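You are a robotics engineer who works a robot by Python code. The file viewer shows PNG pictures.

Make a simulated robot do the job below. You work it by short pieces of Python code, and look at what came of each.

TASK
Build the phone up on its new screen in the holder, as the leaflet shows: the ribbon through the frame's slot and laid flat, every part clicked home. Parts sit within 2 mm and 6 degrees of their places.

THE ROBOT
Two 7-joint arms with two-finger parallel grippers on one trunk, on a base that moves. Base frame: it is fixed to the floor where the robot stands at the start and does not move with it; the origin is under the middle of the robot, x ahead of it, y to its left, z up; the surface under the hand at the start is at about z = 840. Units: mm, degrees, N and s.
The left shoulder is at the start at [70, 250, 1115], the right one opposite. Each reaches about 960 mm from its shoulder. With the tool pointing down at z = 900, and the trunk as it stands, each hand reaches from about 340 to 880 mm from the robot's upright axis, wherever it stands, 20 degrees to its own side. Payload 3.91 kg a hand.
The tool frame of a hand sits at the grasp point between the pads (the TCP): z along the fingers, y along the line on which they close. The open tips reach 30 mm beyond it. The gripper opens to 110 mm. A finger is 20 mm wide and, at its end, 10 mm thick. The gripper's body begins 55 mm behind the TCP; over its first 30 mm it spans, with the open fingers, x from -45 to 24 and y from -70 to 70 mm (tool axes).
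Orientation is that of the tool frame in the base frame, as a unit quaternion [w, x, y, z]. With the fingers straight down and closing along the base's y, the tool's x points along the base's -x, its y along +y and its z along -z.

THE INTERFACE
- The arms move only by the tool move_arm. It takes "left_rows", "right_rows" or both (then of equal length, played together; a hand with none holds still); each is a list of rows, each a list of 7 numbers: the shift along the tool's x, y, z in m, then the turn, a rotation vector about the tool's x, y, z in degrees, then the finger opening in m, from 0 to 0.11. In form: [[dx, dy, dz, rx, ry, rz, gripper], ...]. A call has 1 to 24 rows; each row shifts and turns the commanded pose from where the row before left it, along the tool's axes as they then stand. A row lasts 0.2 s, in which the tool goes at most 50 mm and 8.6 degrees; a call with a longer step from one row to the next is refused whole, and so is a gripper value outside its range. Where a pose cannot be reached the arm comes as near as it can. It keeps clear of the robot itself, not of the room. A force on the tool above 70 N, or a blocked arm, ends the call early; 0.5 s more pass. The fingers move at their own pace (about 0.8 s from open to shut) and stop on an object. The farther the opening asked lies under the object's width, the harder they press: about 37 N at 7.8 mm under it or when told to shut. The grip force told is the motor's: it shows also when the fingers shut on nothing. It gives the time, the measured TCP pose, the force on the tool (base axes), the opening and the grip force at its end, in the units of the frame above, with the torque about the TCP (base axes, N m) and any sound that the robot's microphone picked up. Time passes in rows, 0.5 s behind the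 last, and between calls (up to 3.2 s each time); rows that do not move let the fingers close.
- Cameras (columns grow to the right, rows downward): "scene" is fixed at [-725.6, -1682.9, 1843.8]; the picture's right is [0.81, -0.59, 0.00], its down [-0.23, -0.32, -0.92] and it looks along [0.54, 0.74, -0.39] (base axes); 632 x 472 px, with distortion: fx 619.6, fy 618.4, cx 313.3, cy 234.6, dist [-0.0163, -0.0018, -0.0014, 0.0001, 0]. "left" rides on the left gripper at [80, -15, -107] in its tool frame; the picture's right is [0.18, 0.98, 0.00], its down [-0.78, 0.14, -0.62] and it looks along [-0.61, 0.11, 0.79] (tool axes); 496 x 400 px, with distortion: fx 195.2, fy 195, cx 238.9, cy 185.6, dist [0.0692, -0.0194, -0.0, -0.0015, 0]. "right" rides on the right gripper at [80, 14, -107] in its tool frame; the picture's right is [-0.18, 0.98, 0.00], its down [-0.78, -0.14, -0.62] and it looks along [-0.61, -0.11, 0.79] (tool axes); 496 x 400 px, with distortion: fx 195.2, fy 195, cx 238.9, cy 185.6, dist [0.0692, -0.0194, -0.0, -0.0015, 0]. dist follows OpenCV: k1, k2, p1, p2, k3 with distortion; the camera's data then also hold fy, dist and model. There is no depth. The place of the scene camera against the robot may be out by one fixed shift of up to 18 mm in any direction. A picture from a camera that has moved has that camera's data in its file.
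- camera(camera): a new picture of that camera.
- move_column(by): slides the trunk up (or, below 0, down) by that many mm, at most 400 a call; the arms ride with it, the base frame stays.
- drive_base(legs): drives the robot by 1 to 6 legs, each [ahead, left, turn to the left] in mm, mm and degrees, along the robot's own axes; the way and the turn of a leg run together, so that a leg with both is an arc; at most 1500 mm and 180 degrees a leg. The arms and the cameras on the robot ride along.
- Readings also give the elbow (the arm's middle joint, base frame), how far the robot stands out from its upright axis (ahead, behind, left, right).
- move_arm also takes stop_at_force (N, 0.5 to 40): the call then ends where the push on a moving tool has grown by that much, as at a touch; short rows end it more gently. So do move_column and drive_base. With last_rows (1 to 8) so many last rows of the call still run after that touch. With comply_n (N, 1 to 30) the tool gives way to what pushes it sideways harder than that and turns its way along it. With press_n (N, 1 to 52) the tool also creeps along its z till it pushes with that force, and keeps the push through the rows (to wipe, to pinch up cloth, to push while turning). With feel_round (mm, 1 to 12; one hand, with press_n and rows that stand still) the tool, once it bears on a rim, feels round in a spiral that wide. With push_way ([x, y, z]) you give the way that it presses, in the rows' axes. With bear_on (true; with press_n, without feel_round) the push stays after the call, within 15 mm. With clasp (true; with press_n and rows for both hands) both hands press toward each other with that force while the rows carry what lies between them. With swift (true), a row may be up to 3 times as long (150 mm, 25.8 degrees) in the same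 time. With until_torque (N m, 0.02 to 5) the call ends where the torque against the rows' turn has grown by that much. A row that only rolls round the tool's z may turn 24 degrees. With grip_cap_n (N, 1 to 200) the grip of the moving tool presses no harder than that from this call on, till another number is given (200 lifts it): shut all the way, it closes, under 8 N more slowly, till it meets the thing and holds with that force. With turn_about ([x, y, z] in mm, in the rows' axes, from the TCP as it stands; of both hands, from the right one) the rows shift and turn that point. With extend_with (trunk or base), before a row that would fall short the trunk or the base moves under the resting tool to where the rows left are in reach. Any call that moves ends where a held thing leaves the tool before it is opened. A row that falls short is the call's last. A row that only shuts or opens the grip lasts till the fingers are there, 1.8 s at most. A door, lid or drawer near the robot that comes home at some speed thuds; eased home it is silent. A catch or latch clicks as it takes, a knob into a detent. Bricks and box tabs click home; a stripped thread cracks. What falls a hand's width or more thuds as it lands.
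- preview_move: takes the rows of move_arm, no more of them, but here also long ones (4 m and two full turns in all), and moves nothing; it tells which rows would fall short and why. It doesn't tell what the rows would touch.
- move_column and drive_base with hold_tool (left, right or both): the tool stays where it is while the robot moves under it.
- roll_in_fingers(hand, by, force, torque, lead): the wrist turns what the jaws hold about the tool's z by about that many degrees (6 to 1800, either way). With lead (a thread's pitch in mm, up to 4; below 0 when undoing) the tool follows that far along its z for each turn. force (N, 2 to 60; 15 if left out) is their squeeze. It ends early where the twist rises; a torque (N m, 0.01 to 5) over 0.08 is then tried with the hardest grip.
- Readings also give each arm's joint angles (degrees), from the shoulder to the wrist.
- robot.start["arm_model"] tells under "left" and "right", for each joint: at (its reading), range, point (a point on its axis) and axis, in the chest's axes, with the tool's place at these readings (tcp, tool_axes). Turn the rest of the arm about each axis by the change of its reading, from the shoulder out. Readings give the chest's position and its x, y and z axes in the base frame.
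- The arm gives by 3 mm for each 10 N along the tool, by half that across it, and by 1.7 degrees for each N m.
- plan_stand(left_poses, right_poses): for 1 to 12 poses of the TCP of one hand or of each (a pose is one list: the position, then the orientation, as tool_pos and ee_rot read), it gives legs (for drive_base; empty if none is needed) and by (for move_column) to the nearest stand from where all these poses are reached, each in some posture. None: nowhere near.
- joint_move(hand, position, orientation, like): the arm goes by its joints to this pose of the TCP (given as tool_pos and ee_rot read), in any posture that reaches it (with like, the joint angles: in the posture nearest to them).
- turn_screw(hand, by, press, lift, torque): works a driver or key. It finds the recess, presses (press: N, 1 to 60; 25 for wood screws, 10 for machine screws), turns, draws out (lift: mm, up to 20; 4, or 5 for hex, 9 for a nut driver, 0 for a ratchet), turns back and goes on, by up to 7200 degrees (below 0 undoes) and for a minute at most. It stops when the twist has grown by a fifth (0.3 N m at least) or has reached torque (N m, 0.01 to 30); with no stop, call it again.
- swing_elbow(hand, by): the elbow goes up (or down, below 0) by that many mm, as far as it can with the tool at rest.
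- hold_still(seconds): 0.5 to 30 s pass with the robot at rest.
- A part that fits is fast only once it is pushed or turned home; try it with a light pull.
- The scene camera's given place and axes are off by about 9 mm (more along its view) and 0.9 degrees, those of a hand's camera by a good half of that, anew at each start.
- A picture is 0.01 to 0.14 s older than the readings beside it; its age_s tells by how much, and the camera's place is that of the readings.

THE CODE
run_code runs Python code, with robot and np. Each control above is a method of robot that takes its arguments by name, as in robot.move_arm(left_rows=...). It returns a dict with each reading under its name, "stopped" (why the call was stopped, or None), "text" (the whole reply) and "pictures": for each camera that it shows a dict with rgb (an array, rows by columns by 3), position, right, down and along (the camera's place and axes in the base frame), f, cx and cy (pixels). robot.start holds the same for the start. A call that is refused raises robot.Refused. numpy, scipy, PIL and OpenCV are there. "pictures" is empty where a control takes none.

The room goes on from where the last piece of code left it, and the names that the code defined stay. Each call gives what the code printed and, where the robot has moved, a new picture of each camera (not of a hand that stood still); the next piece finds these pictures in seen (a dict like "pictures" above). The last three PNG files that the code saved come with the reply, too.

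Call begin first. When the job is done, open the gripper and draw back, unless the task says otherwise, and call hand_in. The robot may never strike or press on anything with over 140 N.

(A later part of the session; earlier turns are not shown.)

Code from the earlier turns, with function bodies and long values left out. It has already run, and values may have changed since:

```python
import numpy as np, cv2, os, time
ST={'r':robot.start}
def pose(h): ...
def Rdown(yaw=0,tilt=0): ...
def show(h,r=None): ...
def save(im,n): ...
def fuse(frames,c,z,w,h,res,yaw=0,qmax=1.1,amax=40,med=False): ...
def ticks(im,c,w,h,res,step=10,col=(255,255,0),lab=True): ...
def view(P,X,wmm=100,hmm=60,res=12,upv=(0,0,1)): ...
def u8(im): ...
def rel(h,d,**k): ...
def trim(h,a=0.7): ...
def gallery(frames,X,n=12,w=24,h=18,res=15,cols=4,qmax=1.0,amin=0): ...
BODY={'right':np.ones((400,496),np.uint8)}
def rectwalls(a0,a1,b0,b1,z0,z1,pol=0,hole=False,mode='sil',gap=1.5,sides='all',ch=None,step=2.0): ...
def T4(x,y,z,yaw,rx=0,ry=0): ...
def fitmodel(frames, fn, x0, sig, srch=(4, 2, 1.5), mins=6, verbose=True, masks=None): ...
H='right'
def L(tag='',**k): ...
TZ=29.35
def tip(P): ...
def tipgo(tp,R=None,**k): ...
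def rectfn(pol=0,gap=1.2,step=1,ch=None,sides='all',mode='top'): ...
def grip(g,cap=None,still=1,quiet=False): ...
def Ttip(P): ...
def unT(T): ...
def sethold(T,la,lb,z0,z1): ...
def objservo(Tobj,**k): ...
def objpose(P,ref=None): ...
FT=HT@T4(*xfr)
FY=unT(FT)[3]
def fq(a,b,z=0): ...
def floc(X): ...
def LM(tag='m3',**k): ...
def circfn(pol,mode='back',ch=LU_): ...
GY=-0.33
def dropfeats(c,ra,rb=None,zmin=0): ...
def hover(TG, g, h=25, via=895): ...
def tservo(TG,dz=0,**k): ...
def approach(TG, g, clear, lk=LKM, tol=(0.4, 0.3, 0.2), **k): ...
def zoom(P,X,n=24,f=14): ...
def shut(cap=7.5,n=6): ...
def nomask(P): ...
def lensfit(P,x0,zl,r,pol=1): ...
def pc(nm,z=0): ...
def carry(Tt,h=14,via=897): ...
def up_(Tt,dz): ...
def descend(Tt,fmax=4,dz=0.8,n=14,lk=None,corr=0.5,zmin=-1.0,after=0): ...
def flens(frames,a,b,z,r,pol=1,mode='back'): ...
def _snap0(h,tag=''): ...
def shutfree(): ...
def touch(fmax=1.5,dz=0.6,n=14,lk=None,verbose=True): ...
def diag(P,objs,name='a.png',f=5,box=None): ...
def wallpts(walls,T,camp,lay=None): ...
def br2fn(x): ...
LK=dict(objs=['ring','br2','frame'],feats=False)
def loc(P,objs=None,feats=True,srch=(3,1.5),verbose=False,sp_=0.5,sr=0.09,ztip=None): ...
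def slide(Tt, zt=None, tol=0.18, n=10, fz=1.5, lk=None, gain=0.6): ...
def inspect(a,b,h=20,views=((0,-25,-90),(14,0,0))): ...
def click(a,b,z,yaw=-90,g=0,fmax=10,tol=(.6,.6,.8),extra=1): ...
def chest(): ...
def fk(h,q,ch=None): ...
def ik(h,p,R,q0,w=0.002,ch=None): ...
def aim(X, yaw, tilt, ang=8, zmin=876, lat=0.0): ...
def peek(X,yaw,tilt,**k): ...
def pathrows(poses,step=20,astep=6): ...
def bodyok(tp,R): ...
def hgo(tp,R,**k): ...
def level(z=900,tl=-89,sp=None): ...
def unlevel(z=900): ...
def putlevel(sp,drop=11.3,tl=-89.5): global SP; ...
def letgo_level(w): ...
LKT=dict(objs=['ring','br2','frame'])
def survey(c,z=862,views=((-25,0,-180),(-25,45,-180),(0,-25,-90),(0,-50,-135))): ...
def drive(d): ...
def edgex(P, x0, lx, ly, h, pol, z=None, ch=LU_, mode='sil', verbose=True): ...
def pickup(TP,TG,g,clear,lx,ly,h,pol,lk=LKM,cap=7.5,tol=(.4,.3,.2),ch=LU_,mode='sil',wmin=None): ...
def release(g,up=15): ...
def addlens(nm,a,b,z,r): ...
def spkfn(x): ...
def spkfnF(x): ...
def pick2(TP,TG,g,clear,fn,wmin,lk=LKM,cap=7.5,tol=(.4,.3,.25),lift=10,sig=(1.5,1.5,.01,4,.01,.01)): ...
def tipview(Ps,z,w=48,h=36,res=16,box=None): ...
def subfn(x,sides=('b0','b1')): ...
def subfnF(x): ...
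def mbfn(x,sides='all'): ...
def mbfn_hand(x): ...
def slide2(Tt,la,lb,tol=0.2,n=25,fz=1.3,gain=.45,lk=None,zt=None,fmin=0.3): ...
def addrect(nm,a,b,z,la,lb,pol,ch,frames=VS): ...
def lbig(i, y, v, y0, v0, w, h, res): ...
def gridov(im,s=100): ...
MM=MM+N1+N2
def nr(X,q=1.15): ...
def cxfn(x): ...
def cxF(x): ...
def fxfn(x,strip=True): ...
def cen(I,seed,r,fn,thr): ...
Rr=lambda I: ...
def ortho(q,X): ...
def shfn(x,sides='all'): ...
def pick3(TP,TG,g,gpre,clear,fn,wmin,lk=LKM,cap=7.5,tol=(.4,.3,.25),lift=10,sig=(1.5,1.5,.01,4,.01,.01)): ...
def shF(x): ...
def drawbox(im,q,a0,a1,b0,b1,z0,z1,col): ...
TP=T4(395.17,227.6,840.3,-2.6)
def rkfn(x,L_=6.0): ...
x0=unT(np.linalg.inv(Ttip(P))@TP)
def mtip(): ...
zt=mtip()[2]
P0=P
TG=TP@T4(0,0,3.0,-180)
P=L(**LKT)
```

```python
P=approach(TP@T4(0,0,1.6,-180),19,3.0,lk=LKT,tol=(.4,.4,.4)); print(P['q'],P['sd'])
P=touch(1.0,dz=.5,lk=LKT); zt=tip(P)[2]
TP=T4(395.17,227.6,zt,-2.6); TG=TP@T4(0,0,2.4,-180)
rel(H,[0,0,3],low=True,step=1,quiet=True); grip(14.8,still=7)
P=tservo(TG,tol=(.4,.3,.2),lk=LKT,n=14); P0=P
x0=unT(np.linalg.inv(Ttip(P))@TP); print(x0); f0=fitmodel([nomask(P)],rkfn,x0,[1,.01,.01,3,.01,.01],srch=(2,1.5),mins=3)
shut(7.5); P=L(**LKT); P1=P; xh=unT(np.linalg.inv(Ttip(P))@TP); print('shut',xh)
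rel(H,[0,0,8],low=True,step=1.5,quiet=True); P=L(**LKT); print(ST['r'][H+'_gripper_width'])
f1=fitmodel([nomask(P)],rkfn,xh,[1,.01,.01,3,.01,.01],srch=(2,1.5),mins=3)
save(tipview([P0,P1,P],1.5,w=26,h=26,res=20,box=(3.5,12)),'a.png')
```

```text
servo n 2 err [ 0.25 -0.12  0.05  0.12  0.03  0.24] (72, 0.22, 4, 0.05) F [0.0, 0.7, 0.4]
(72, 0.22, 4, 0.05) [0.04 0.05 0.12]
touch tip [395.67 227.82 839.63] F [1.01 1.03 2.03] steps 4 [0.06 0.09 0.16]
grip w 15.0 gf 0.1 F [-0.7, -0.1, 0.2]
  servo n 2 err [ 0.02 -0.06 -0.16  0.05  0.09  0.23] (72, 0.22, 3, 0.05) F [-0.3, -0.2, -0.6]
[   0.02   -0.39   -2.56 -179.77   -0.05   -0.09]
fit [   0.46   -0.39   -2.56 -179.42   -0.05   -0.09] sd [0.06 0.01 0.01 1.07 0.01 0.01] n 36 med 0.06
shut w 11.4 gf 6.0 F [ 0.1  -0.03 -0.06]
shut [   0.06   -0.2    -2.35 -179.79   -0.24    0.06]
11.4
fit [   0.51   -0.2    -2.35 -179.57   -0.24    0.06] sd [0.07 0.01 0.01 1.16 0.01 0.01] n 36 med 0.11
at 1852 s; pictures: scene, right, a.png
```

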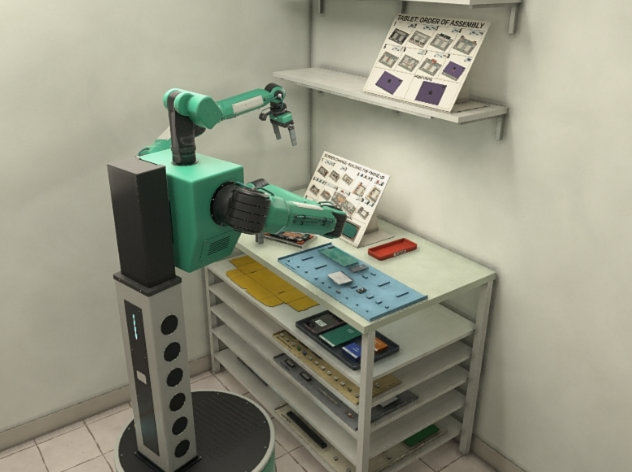

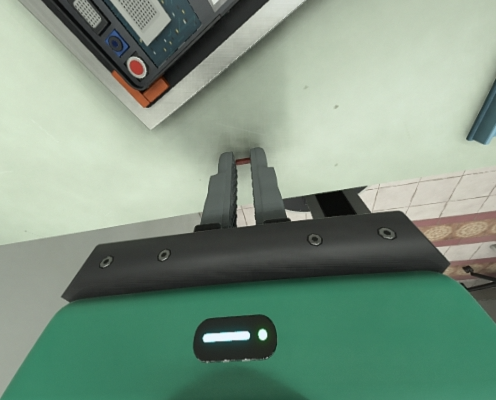

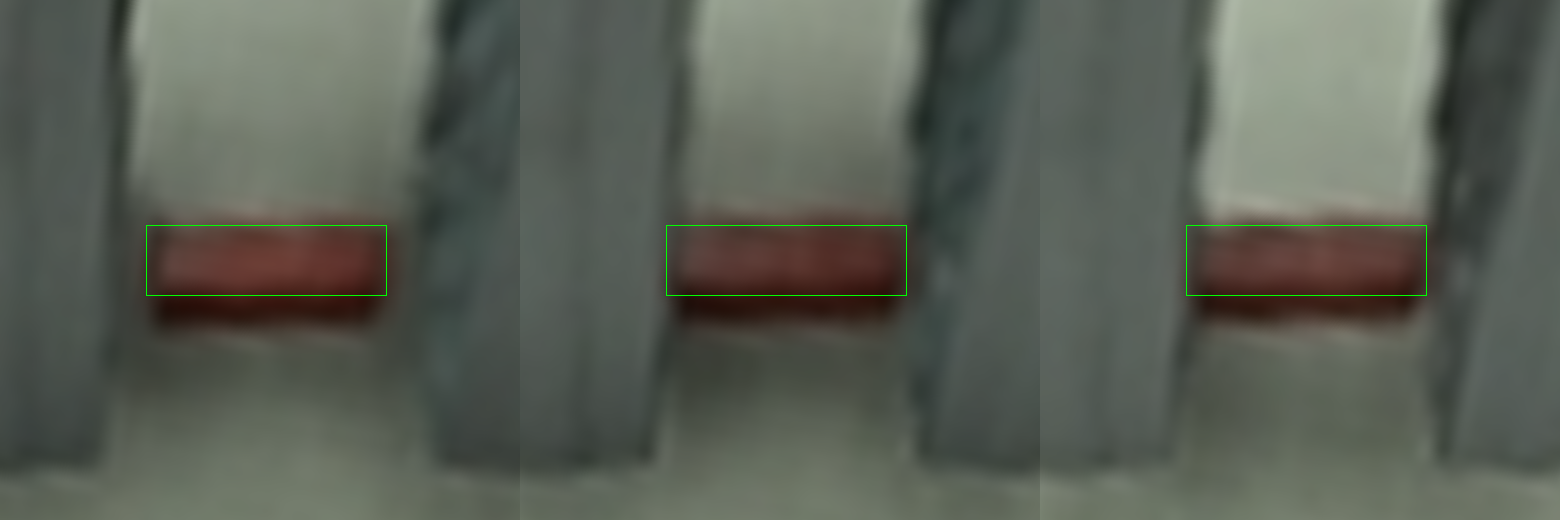

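```python
sethold(T4(0.4,-0.35,-2.35,180.2),3.5,12,0,4)
Tt=FT@T4(-36.1,-17.95,1.8,0)
carry(Tt,h=11)
P=objservo(up_(Tt,7.5),tol=(.4,.4,.6),lk=LK,gain=.6)
P=objservo(up_(Tt,5.4),tol=(.25,.15,.4),lk=LK,gain=.5,n=14); print(P['sd'],objpose(P,Tt))
save(tipview([P],-3.5,w=40,h=40,res=20),'a.png')
P,o,f=descend(Tt,fmax=1.5,dz=0.5,n=14,corr=.4,zmin=-.5); print(floc(tip(P)))
```

```text
servo n 3 err [ 0.35  0.09 -0.44  0.03  0.05  0.26] (398, 0.18, 0, 0) F [0.8, -0.4, 0.0]
  servo n 3 err [ 0.08  0.09  0.06  0.01 -0.04  0.22] (397, 0.17, 0, 0) F [0.1, -0.1, -0.3]
[0.04 0.05 0.1 ] [ 0.08  0.09  5.34 -0.22  0.01 -0.04]
   [-0.08 -0.23  4.83 -0.25  0.01 -0.03] F [0.13 0.02 0.22]
   [ 0.22  0.02  3.92 -0.27  0.02 -0.02] F [-0.08  0.2   0.38]
   [ 0.22 -0.05  3.9  -0.26  0.02 -0.02] F [0.32 0.11 0.04]
   [-0.04 -0.22  2.86 -0.28  0.02  0.03] F [-0.06  0.25  0.29]
   [-0.05 -0.17  2.92 -0.27  0.01 -0.03] F [ 0.1   0.01 -0.07]
   [-0.05 -0.2   2.9  -0.27  0.01 -0.03] F [-0.07 -0.37 -0.04]
   [ 0.29 -0.1   2.16 -0.26 -0.03 -0.06] F [ 0.14 -0.39  0.7 ]
   [ 0.29 -0.09  2.16 -0.25 -0.03 -0.06] F [ 0.29 -0.48  0.33]
   [ 0.29 -0.09  2.16 -0.25 -0.03 -0.06] F [-0.03 -0.3   0.78]
   [-0.36  0.22  2.24 -0.26 -0.03 -0.05] F [ 1.29 -0.54  2.57]
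[-36.06 -18.08   6.39]
at 1870 s; pictures: scene, right, a.png
```

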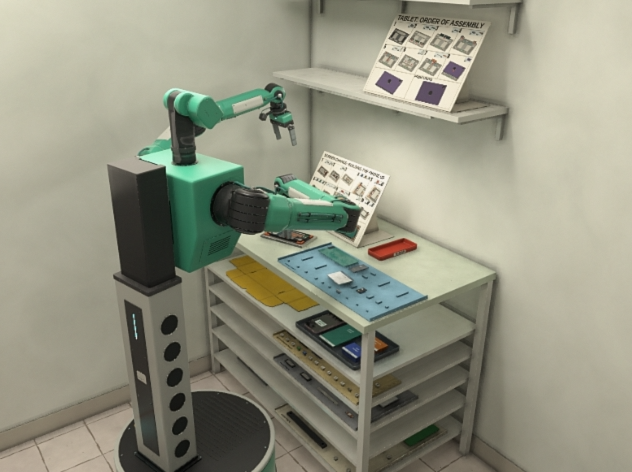

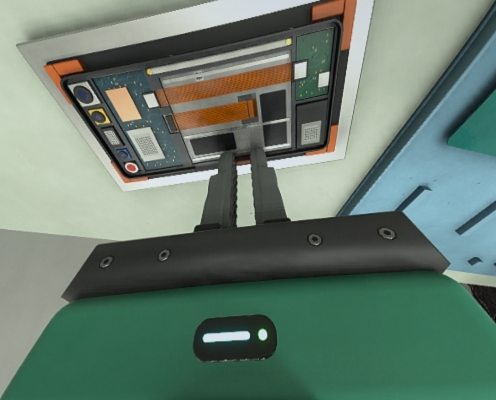

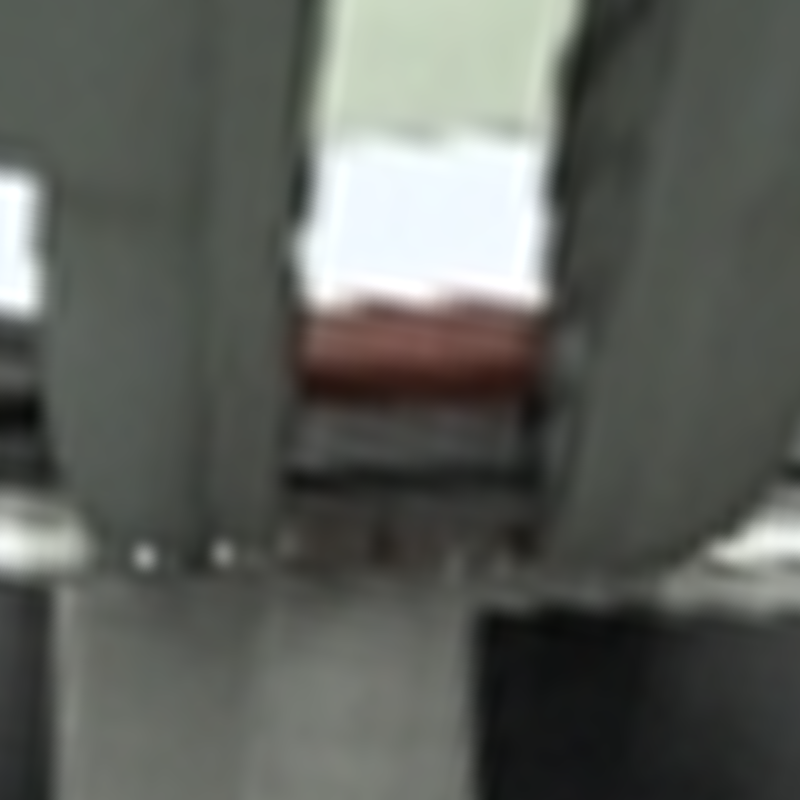

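```python
Tt2=Tt@T4(0.1,0,0,0)
P,o,ok=slide2(Tt2,3.5,6,tol=.2,n=15,fz=1.0)
if ok:
    release(15)
    V=inspect(-36,-18,views=((0,0,-180),(0,-25,-90),(20,0,0)))
    def rkF(x):
        return rectwalls(-1.72,1.72,-5.95,5.95,0.35,3.7,pol=-1,gap=.8,step=.6,ch=(1,-1,0)),FT@T4(*x[:6])
    x=fitmodel([dict(v,mask=BODY[H]) for v in V],rkF,[-36.1,-18,1.8,0,0,0],[2,2,2,5,.01,.01],srch=(2,1.5),mins=3)
    save(np.hstack([u8(view(v,fq(-36,-18,4),26,26,20)) for v in V]),'a.png')
```

```text
slide n 6
[[-0.44  0.27  2.2   0.28  2.81]
 [-0.44  0.27  2.21  0.29  2.71]
 [-0.28  0.1   2.25 -0.23  0.86]
 [-0.18  0.09  2.28 -0.24  0.47]]
grip w 16.0 gf 0.1 F [0.0, 1.0, 1.1]
fit [-35.82 -18.04   2.58  -0.42   0.    -0.  ] sd [0.04 0.08 0.13 0.71 0.01 0.01] n 132 med 0.16
at 1887 s; pictures: scene, right, a.png
```

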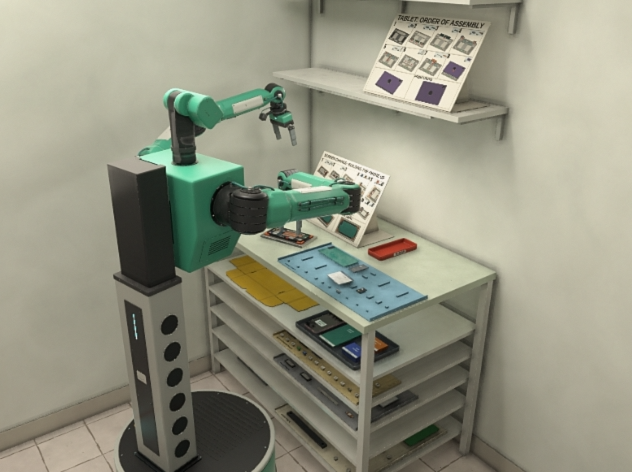

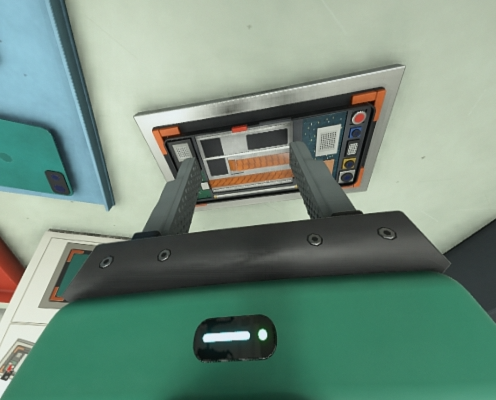

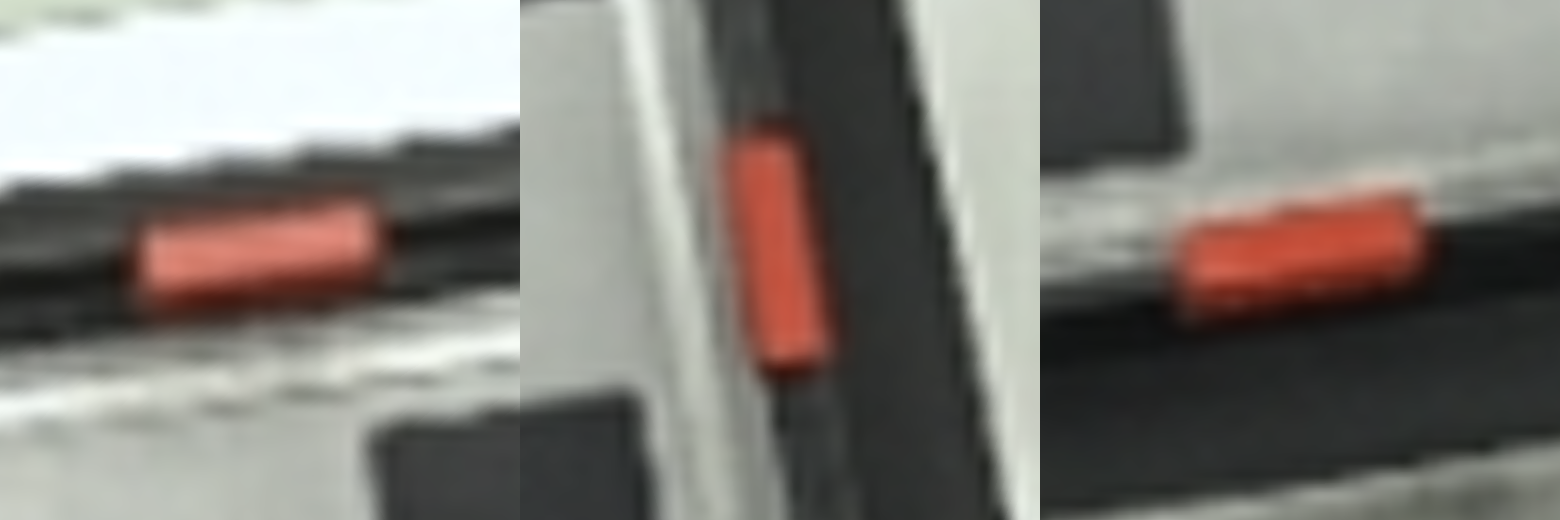

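```python
tipgo(fq(-36,-4.2,22),Rdown(FY),g=18,low=True,quiet=True,step=20,astep=6); grip(18,still=9)
ok=click(-36,-4.2,5.8,yaw=0,g=18,fmax=8,tol=(.6,.35,.6))
```

```text
grip w 18.8 gf 0.1 F [-0.2, -0.3, -0.8]
   [-35.73  -3.15   7.41] F [-0.24 -0.16 -0.17]
   [-36.24  -3.58   6.34] F [-0.18 -0.18  0.3 ]
   [-35.97  -3.36   5.78] F [-0.28 -0.08  1.2 ]
   >> heard: snap
   [-36.24  -3.39   5.86] F [-1.29 -0.89  3.68]
clicked
at 1900 s; pictures: scene, right
```

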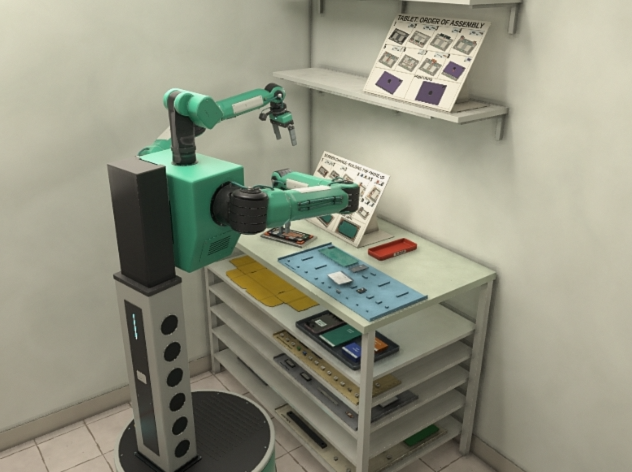

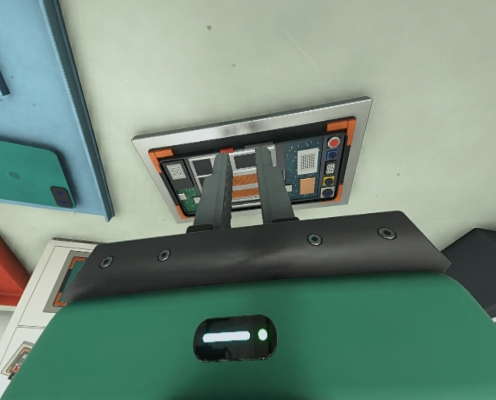

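```python
xv=fitmodel(nr((402.8,-262.1,854)),rectfn(pol=-1,ch=(1,0,0),gap=.8,step=.8),[402.79,-262.13,854.8,1,3.2,23.8],[2,2,2,3,1,1],srch=(2,1.5),mins=4)
TP=T4(xv[0],xv[1],850.9,xv[3]); TG=TP@T4(0,0,2.4,-180)
def vkfn(x): return rectwalls(-xv[4]/2,xv[4]/2,-xv[5]/2,xv[5]/2,xv[2]-850.9,xv[2]-850.9,pol=-1,gap=1.5,step=.8,ch=(1,0,0),sides=('a0','a1'),mode='top'),T4(*x[:6])
dropfeats(xv[:2],3,14,852)
rel(H,[0,0,20],low=True,step=10,quiet=True)
P0,P,xh=pick3(TP,TG,30,26.6,2.0,vkfn,21,tol=(.4,.3,.2),sig=(1,.01,.01,3,.01,.01))
save(tipview([P0,P],1.6,w=40,h=26,res=19,box=(3.5,24)),'a.png')
```

```text
fit [ 402.79 -262.15  854.89    0.96    3.29   23.52] sd [0.01 0.03 0.03 0.08 0.02 0.06] n 1054 med 0.09
   >> right hand out of reach, approached as far as the arm can: row 12 (row 12: joint 7 at its end (1 is at the shoulder); short by 11.0 mm and 4.0 degrees)
   >> right hand out of reach, approached as far as the arm can: row 1 (row 1: joint 7 at its end (1 is at the shoulder); short by 15.0 mm and 5.0 degrees)
perr [ 47.81 263.97   1.65   0.26   0.   -91.28]
Traceback (most recent call last):
  File "code76", line 13, in hover
    tipgo([tp[0],tp[1],max(via,tp[2]+h)],R,g=g,quiet=True,step=30,astep=6); trim(H,.6)
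    ~~~~~^^^^^^^^^^^^^^^^^^^^^^^^^^^^^^^^^^^^^^^^^^^^^^^^^^^^^^^^^^^^^^^^^
  File "code49", line 7, in tipgo
    return goto(H,np.array(tp,float)-R[:,2]*TZ,R,**k)
  File "code30", line 16, in goto
    r=_goto1(h,p,R,**k)
  File "code21", line 7, in goto
    print('perr',e); sync(h); raise Stop('not reached')
                              ^^^^^^^^^^^^^^^^^^^^^^^^^
Stop: not reached
at 1905 s; pictures: scene, right
```

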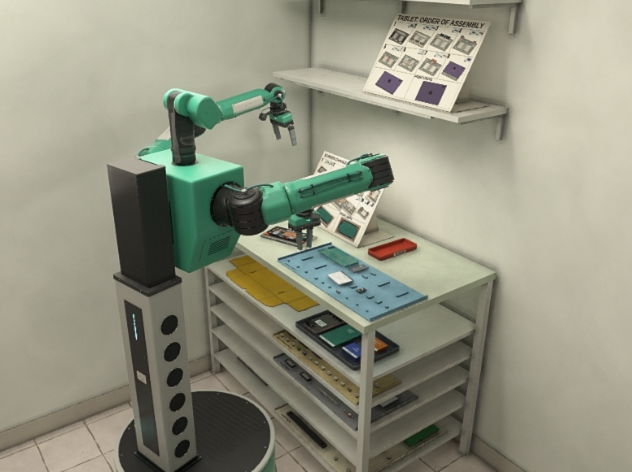

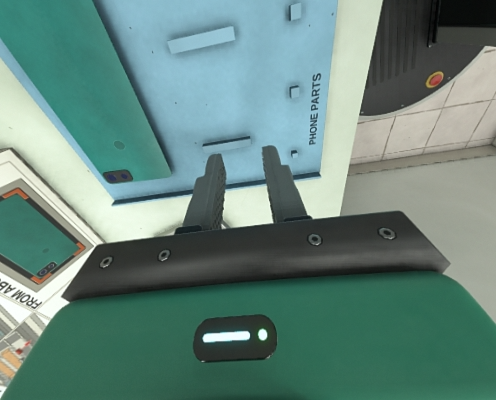

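```python
show(H); print(ST['r']['right_joint angles'],ST['r']['right_elbow'])
tipgo((450,0,910),Rdown(20),quiet=True,astep=6); tipgo((430,-130,910),Rdown(-90),quiet=True,astep=6); tipgo((403,-262,900),Rdown(-179),quiet=True,astep=6,still=2); trim(H,.6)
show(H); print(ST['r']['right_joint angles'],ST['r']['right_elbow'])
P0,P,xh=pick3(TP,TG,30,26.6,2.0,vkfn,21,tol=(.4,.3,.2),sig=(1,.01,.01,3,.01,.01))
save(tipview([P0,P],1.6,w=40,h=26,res=19,box=(3.5,24)),'a.png')
```

```text
right p [450.6   1.5 926. ] ypr [89.68 -0.16 -0.16] F [0.1, 0.0, 0.0] w 29.6 gf 0.0 stop None
[104.0, 31.8, -118.9, 118.3, -89.8, 65.6, -172.0] [470.2, -339.3, 1269.4]
right p [ 404.5 -261.4  929.1] ypr [-178.97    0.     -0.11] F [-0.7, -0.5, -0.1] w 29.6 gf 0.0 stop None
[103.4, 82.1, -119.7, 137.4, -101.2, 77.4, 69.1] [253.8, -592.8, 1203.5]
  servo n 3 err [ 0.07 -0.25  0.12  0.09  0.05  0.03] (0, 0, 30, 0.09) F [0.7, 0.6, 0.5]
grip w 25.9 gf 0.0 F [-0.4, -0.2, 0.0]
before [ -0.47   0.25  -2.31 179.95  -0.14  -0.11]
fit [ -0.55   0.25  -2.31 180.41  -0.14  -0.11] sd [0.06 0.01 0.01 0.55 0.01 0.01] n 52 med 0.16
shut w 23.7 gf 6.9 F [-0.12  0.25 -0.19]
shut [  -0.39    0.12   -2.53 -180.      0.18    0.26]
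fit [  -0.23    0.12   -2.53 -175.44    0.18    0.26] sd [0.07 0.01 0.01 0.65 0.01 0.01] n 52 med 0.35
bias [-0.08  0.   -0.    0.46  0.   -0.  ] in hand [  -0.15    0.12   -2.53 -175.9     0.18    0.26] w 23.7
at 1925 s; pictures: scene, right, a.png
```

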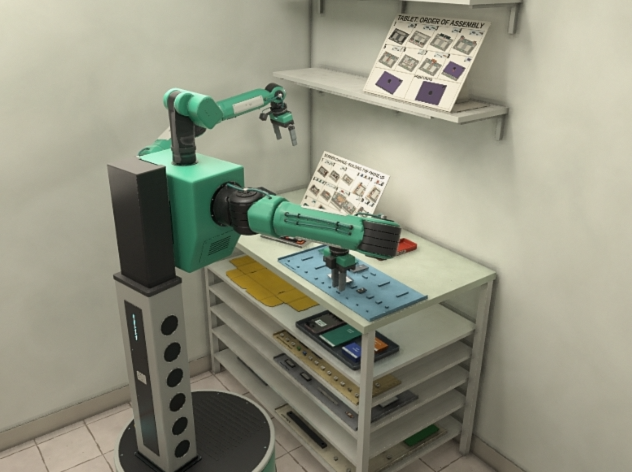

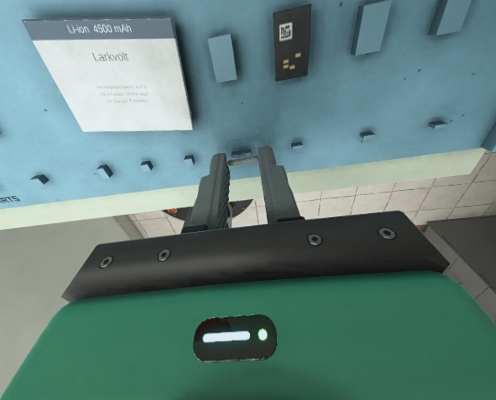

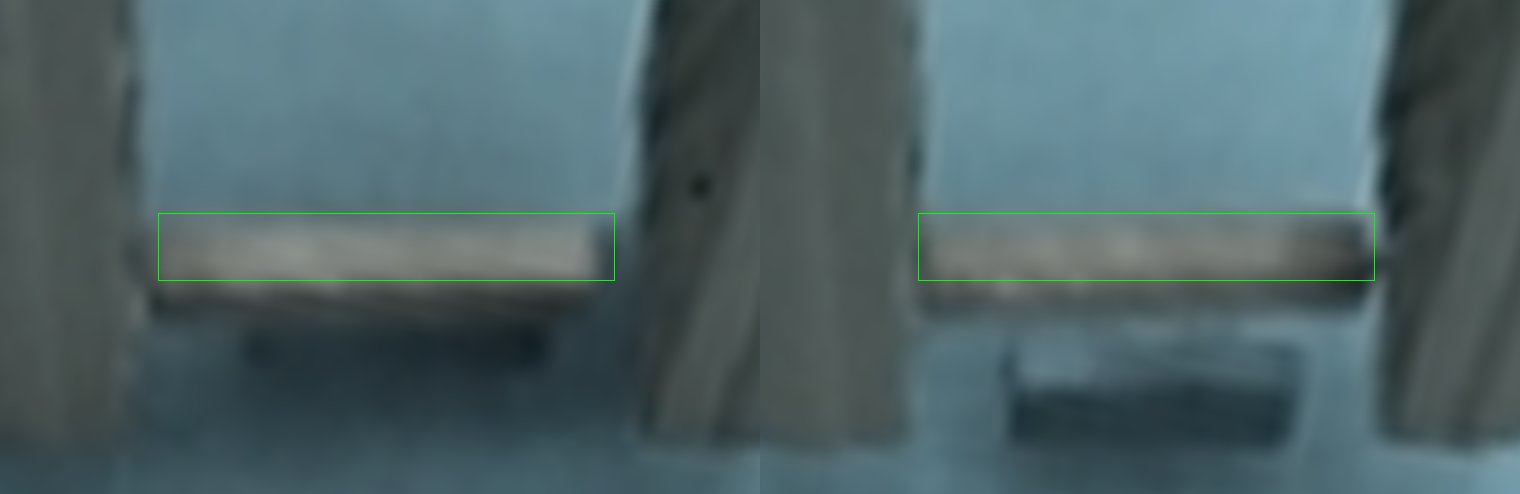

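```python
sethold(T4(-0.3,-0.35,-2.5,180.4),3.5,24,0,4)
Tt=FT@T4(-36.05,10.05,1.8,0)
carry(Tt,h=11); print(ST['r']['right_joint angles'],ST['r']['right_elbow'])
P=objservo(up_(Tt,7.5),tol=(.4,.4,.6),lk=LK,gain=.6)
P=objservo(up_(Tt,5.4),tol=(.25,.15,.4),lk=LK,gain=.5,n=14); print(P['sd'],objpose(P,Tt))
f1=fitmodel([nomask(P)],vkfn,[-.3,GY,-2.5,180,0,0],[1,.01,.01,3,.01,.01],srch=(1.5,1.2),mins=3)
save(np.vstack([tipview([P],1.5,w=50,h=24,res=24,box=(3.5,24)),tipview([P],-3.7,w=50,h=24,res=24,box=(3.5,24))]),'a.png')
```

```text
[90.2, 5.7, -105.2, 85.7, -89.1, 74.8, 72.3] [484.5, -154.2, 1191.2]
  servo n 5 err [-0.24  0.15  0.05 -0.01 -0.08  0.01] (388, 0.12, 0, 0) F [0.1, 0.8, -0.8]
  servo n 15 err [ 0.19 -0.18  0.02 -0.02 -0.18 -0.  ] (384, 0.11, 0, 0) F [0.1, -0.1, -0.1]
[0.03 0.05 0.08] [ 0.19 -0.18  5.38  0.   -0.02 -0.18]
fit [ -0.02  -0.33  -2.5  181.11   0.    -0.  ] sd [0.07 0.01 0.01 0.65 0.01 0.01] n 26 med 0.04
at 1940 s; pictures: scene, right, a.png
```

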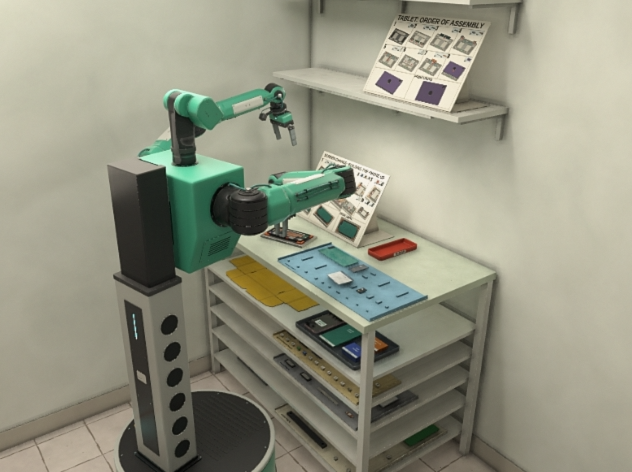

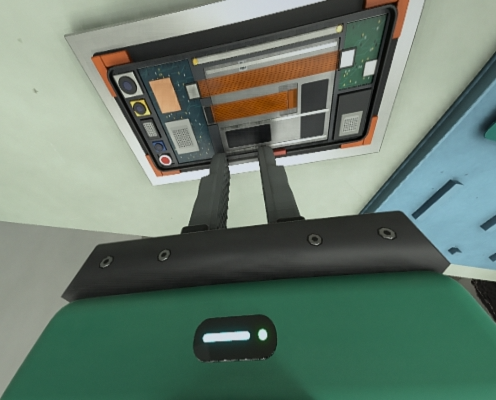

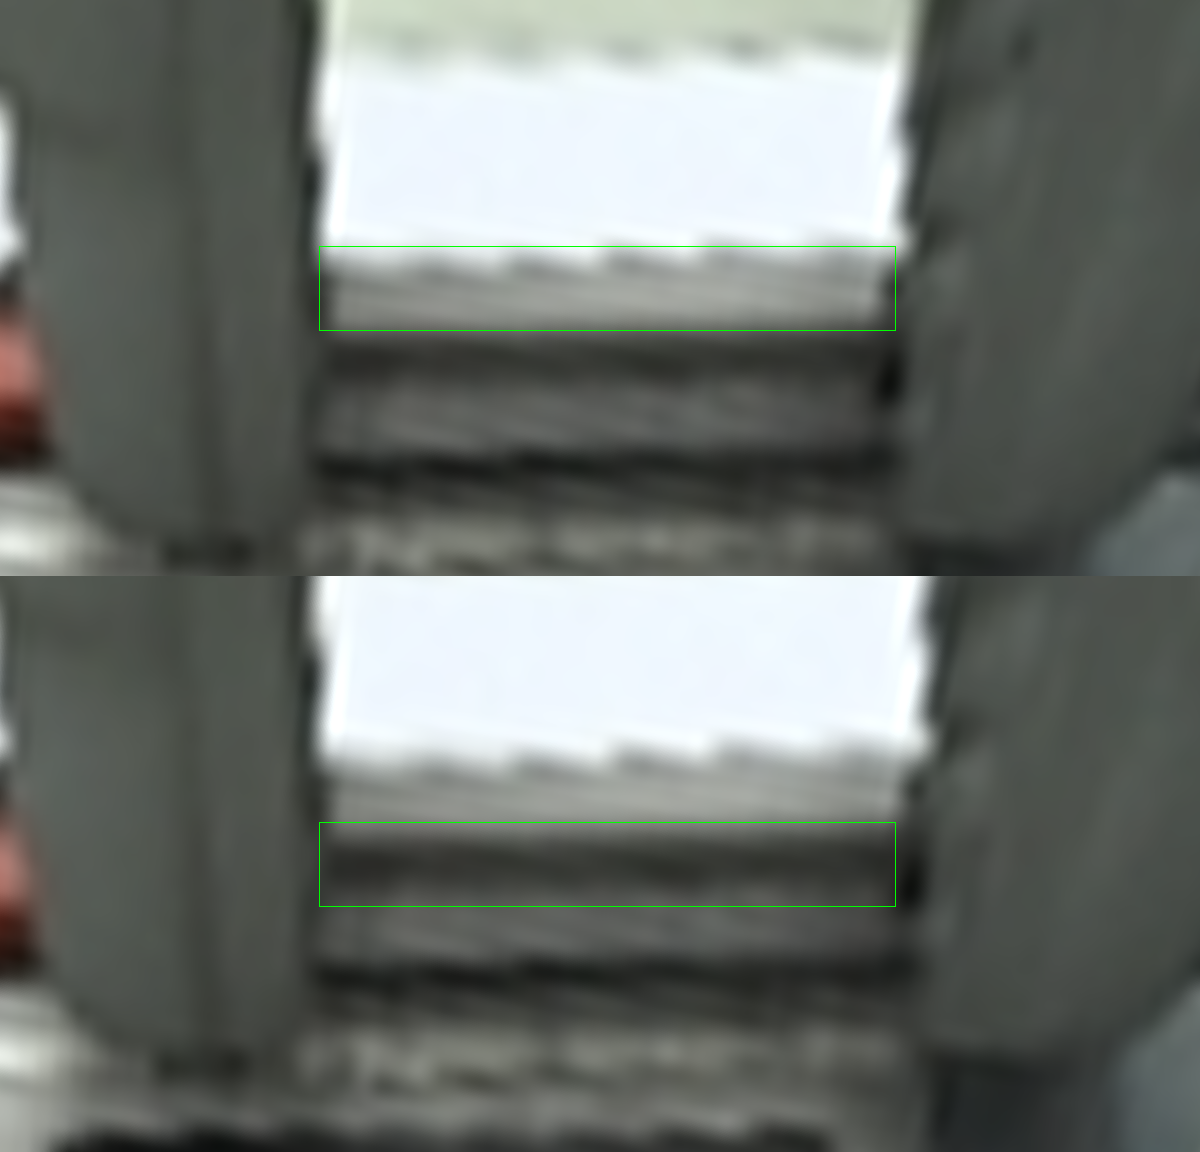

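```python
sethold(T4(-0.15,-0.35,-2.5,180.5),3.5,24,0,4)
P,o,f=descend(Tt,fmax=1.5,dz=0.5,n=14,corr=.4,zmin=-.5); print(floc(tip(P)))
if floc(tip(P))[2]<6.9:
    P,o,ok=slide2(Tt,3.5,10,tol=.22,n=15,fz=1.0)
    if ok:
        release(27)
        V=inspect(-36,10,views=((0,0,-180),(0,-25,-90),(20,0,0)))
        def vkF(x):
            W,T=vkfn(x); return rectwalls(-xv[4]/2,xv[4]/2,-xv[5]/2,xv[5]/2,4,4,pol=-1,gap=1,step=.8,ch=(1,0,0),mode='top'),FT@T
        x=fitmodel([dict(v,mask=BODY[H]) for v in V],vkF,[-36.1,10,1.8,0,0,0],[2,2,2,5,.01,.01],srch=(1.5,1.2),mins=3)
        save(np.hstack([u8(view(v,fq(-36,10,4),35,35,15)) for v in V]),'a.png')
```

```text
[ 0.   -0.12  5.38  0.1  -0.01 -0.13] F [ 0.38 -0.01 -0.23]
   [ 0.01 -0.15  5.37  0.11 -0.01 -0.18] F [-0.11 -0.28  0.13]
   [-0.28 -0.22  4.26  0.09 -0.02 -0.1 ] F [ 0.03 -0.02  0.19]
   [-0.28 -0.17  4.26  0.1  -0.04 -0.14] F [-0.26 -0.16  0.38]
   [-0.01  0.04  3.23  0.1   0.   -0.1 ] F [-0.44  0.06 -0.31]
   [ 0.02  0.04  3.25  0.1  -0.01 -0.15] F [-0.07 -0.15 -0.05]
   [-0.54 -0.28  2.24  0.11  0.   -0.12] F [0.14 0.1  0.1 ]
   [ 0.17  0.08  2.19  0.12 -0.03 -0.15] F [ 0.33 -0.07 -0.03]
   [ 0.18  0.05  2.19  0.12 -0.04 -0.2 ] F [ 0.19 -0.11 -0.03]
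   [ 0.18  0.04  2.21  0.12 -0.03 -0.15] F [-0.1   0.2   0.11]
   [ 0.3   0.11  2.07  0.13 -0.01 -0.13] F [-0.76 -0.42  2.6 ]
[-35.91   9.82   6.37]
slide n 2
[[0.3  0.11 2.08 0.13 2.6 ]
 [0.16 0.09 1.95 0.18 2.73]]
grip w 26.5 gf 0.0 F [0.2, -0.6, 0.0]
fit [-36.02   9.83   1.27   0.96  -0.     0.  ] sd [0.03 0.12 0.09 0.26 0.01 0.01] n 174 med 0.1
at 1963 s; pictures: scene, right, a.png
```

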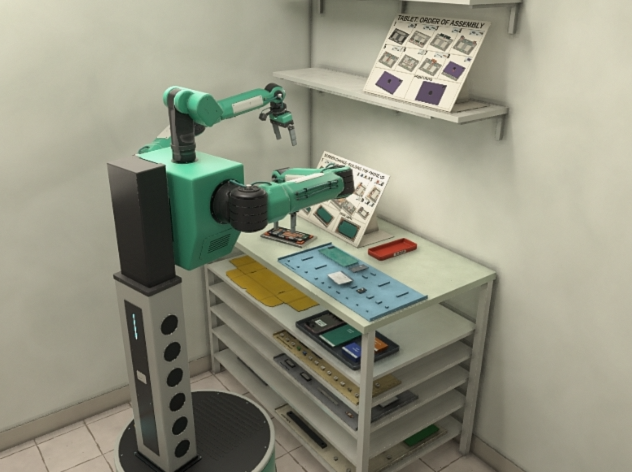

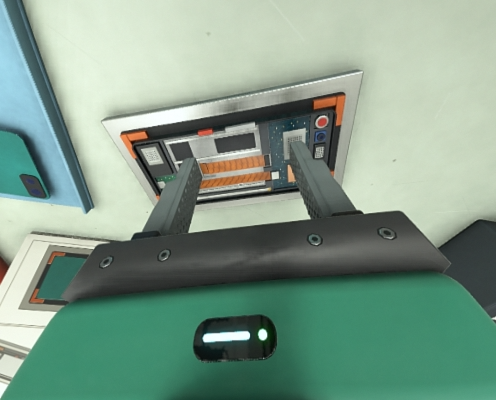

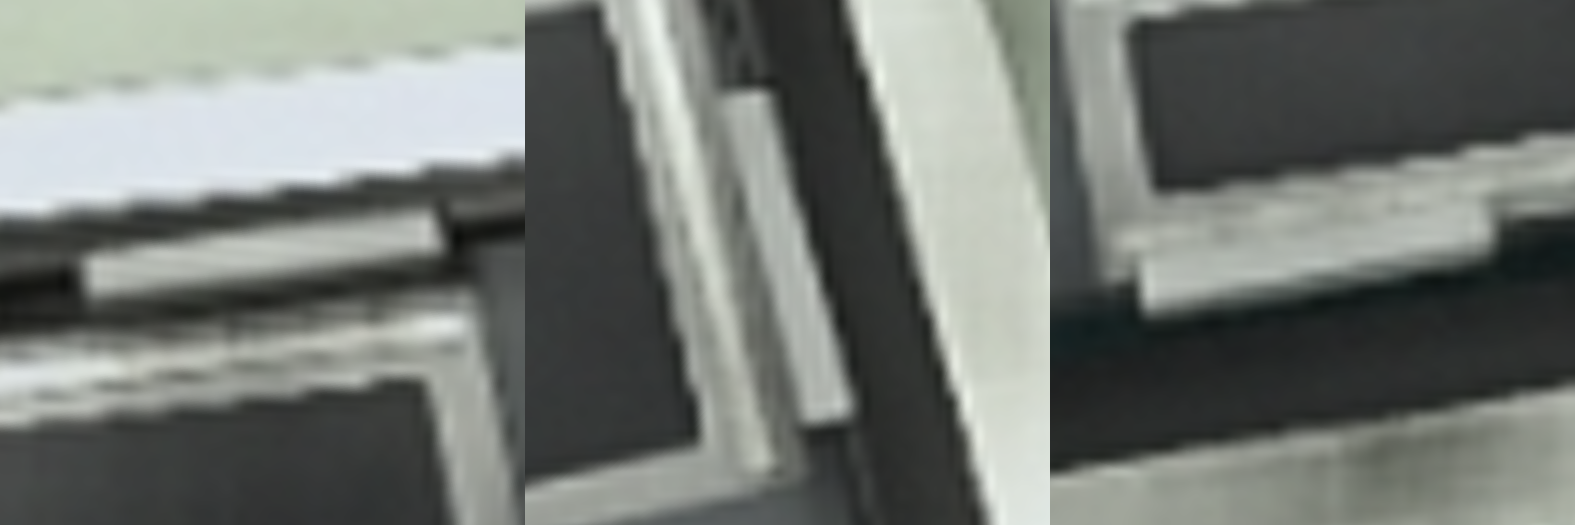

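```python
ok=click(-36,9.8,5.8,yaw=0,g=0,fmax=8,tol=(.6,.4,.6))
V=inspect(-20,-4,views=((20,0,0),(-16,-40,-90),(-20,0,-180)))
x=fitmodel([dict(v,mask=BODY[H]) for v in V],vkF,[-36.1,10,1.8,0,0,0],[2,2,2,5,.01,.01],srch=(1.5,1.2),mins=3)
x=fitmodel([dict(v,mask=BODY[H]) for v in V],rkF,[-36.1,-18,1.8,0,0,0],[2,2,2,5,.01,.01],srch=(2,1.5),mins=3)
save(u8(fuse(V,fq(-10,-10,0)[:2],FT[2,3]+3,120,70,12,yaw=FY)),'a.png')
save(ticks(u8(fuse(MM,(463,-190),855.5,110,90,12)),(463,-190),110,90,12),'b.png')
save(gallery(MM,(463,-190,853),n=6,w=110,h=80,res=4.8,qmax=1.2,amin=40,cols=3),'c.png')
```

```text
[-35.95  10.34   6.59] F [ 0.13 -0.46  0.54]
   [-36.4   10.24   6.12] F [-0.03  0.02  0.9 ]
   >> heard: snap
   [-36.55  10.34   6.27] F [-0.69 -0.44  2.72]
clicked
fit [-36.51   9.98   1.73   0.91   0.    -0.  ] sd [0.03 0.09 0.09 0.24 0.01 0.01] n 173 med 0.09
fit [-36.45 -17.95   2.74  -0.14  -0.    -0.  ] sd [0.04 0.09 0.13 0.65 0.01 0.01] n 132 med 0.17
at 1983 s; pictures: scene, right, a.png, b.png, c.png
```

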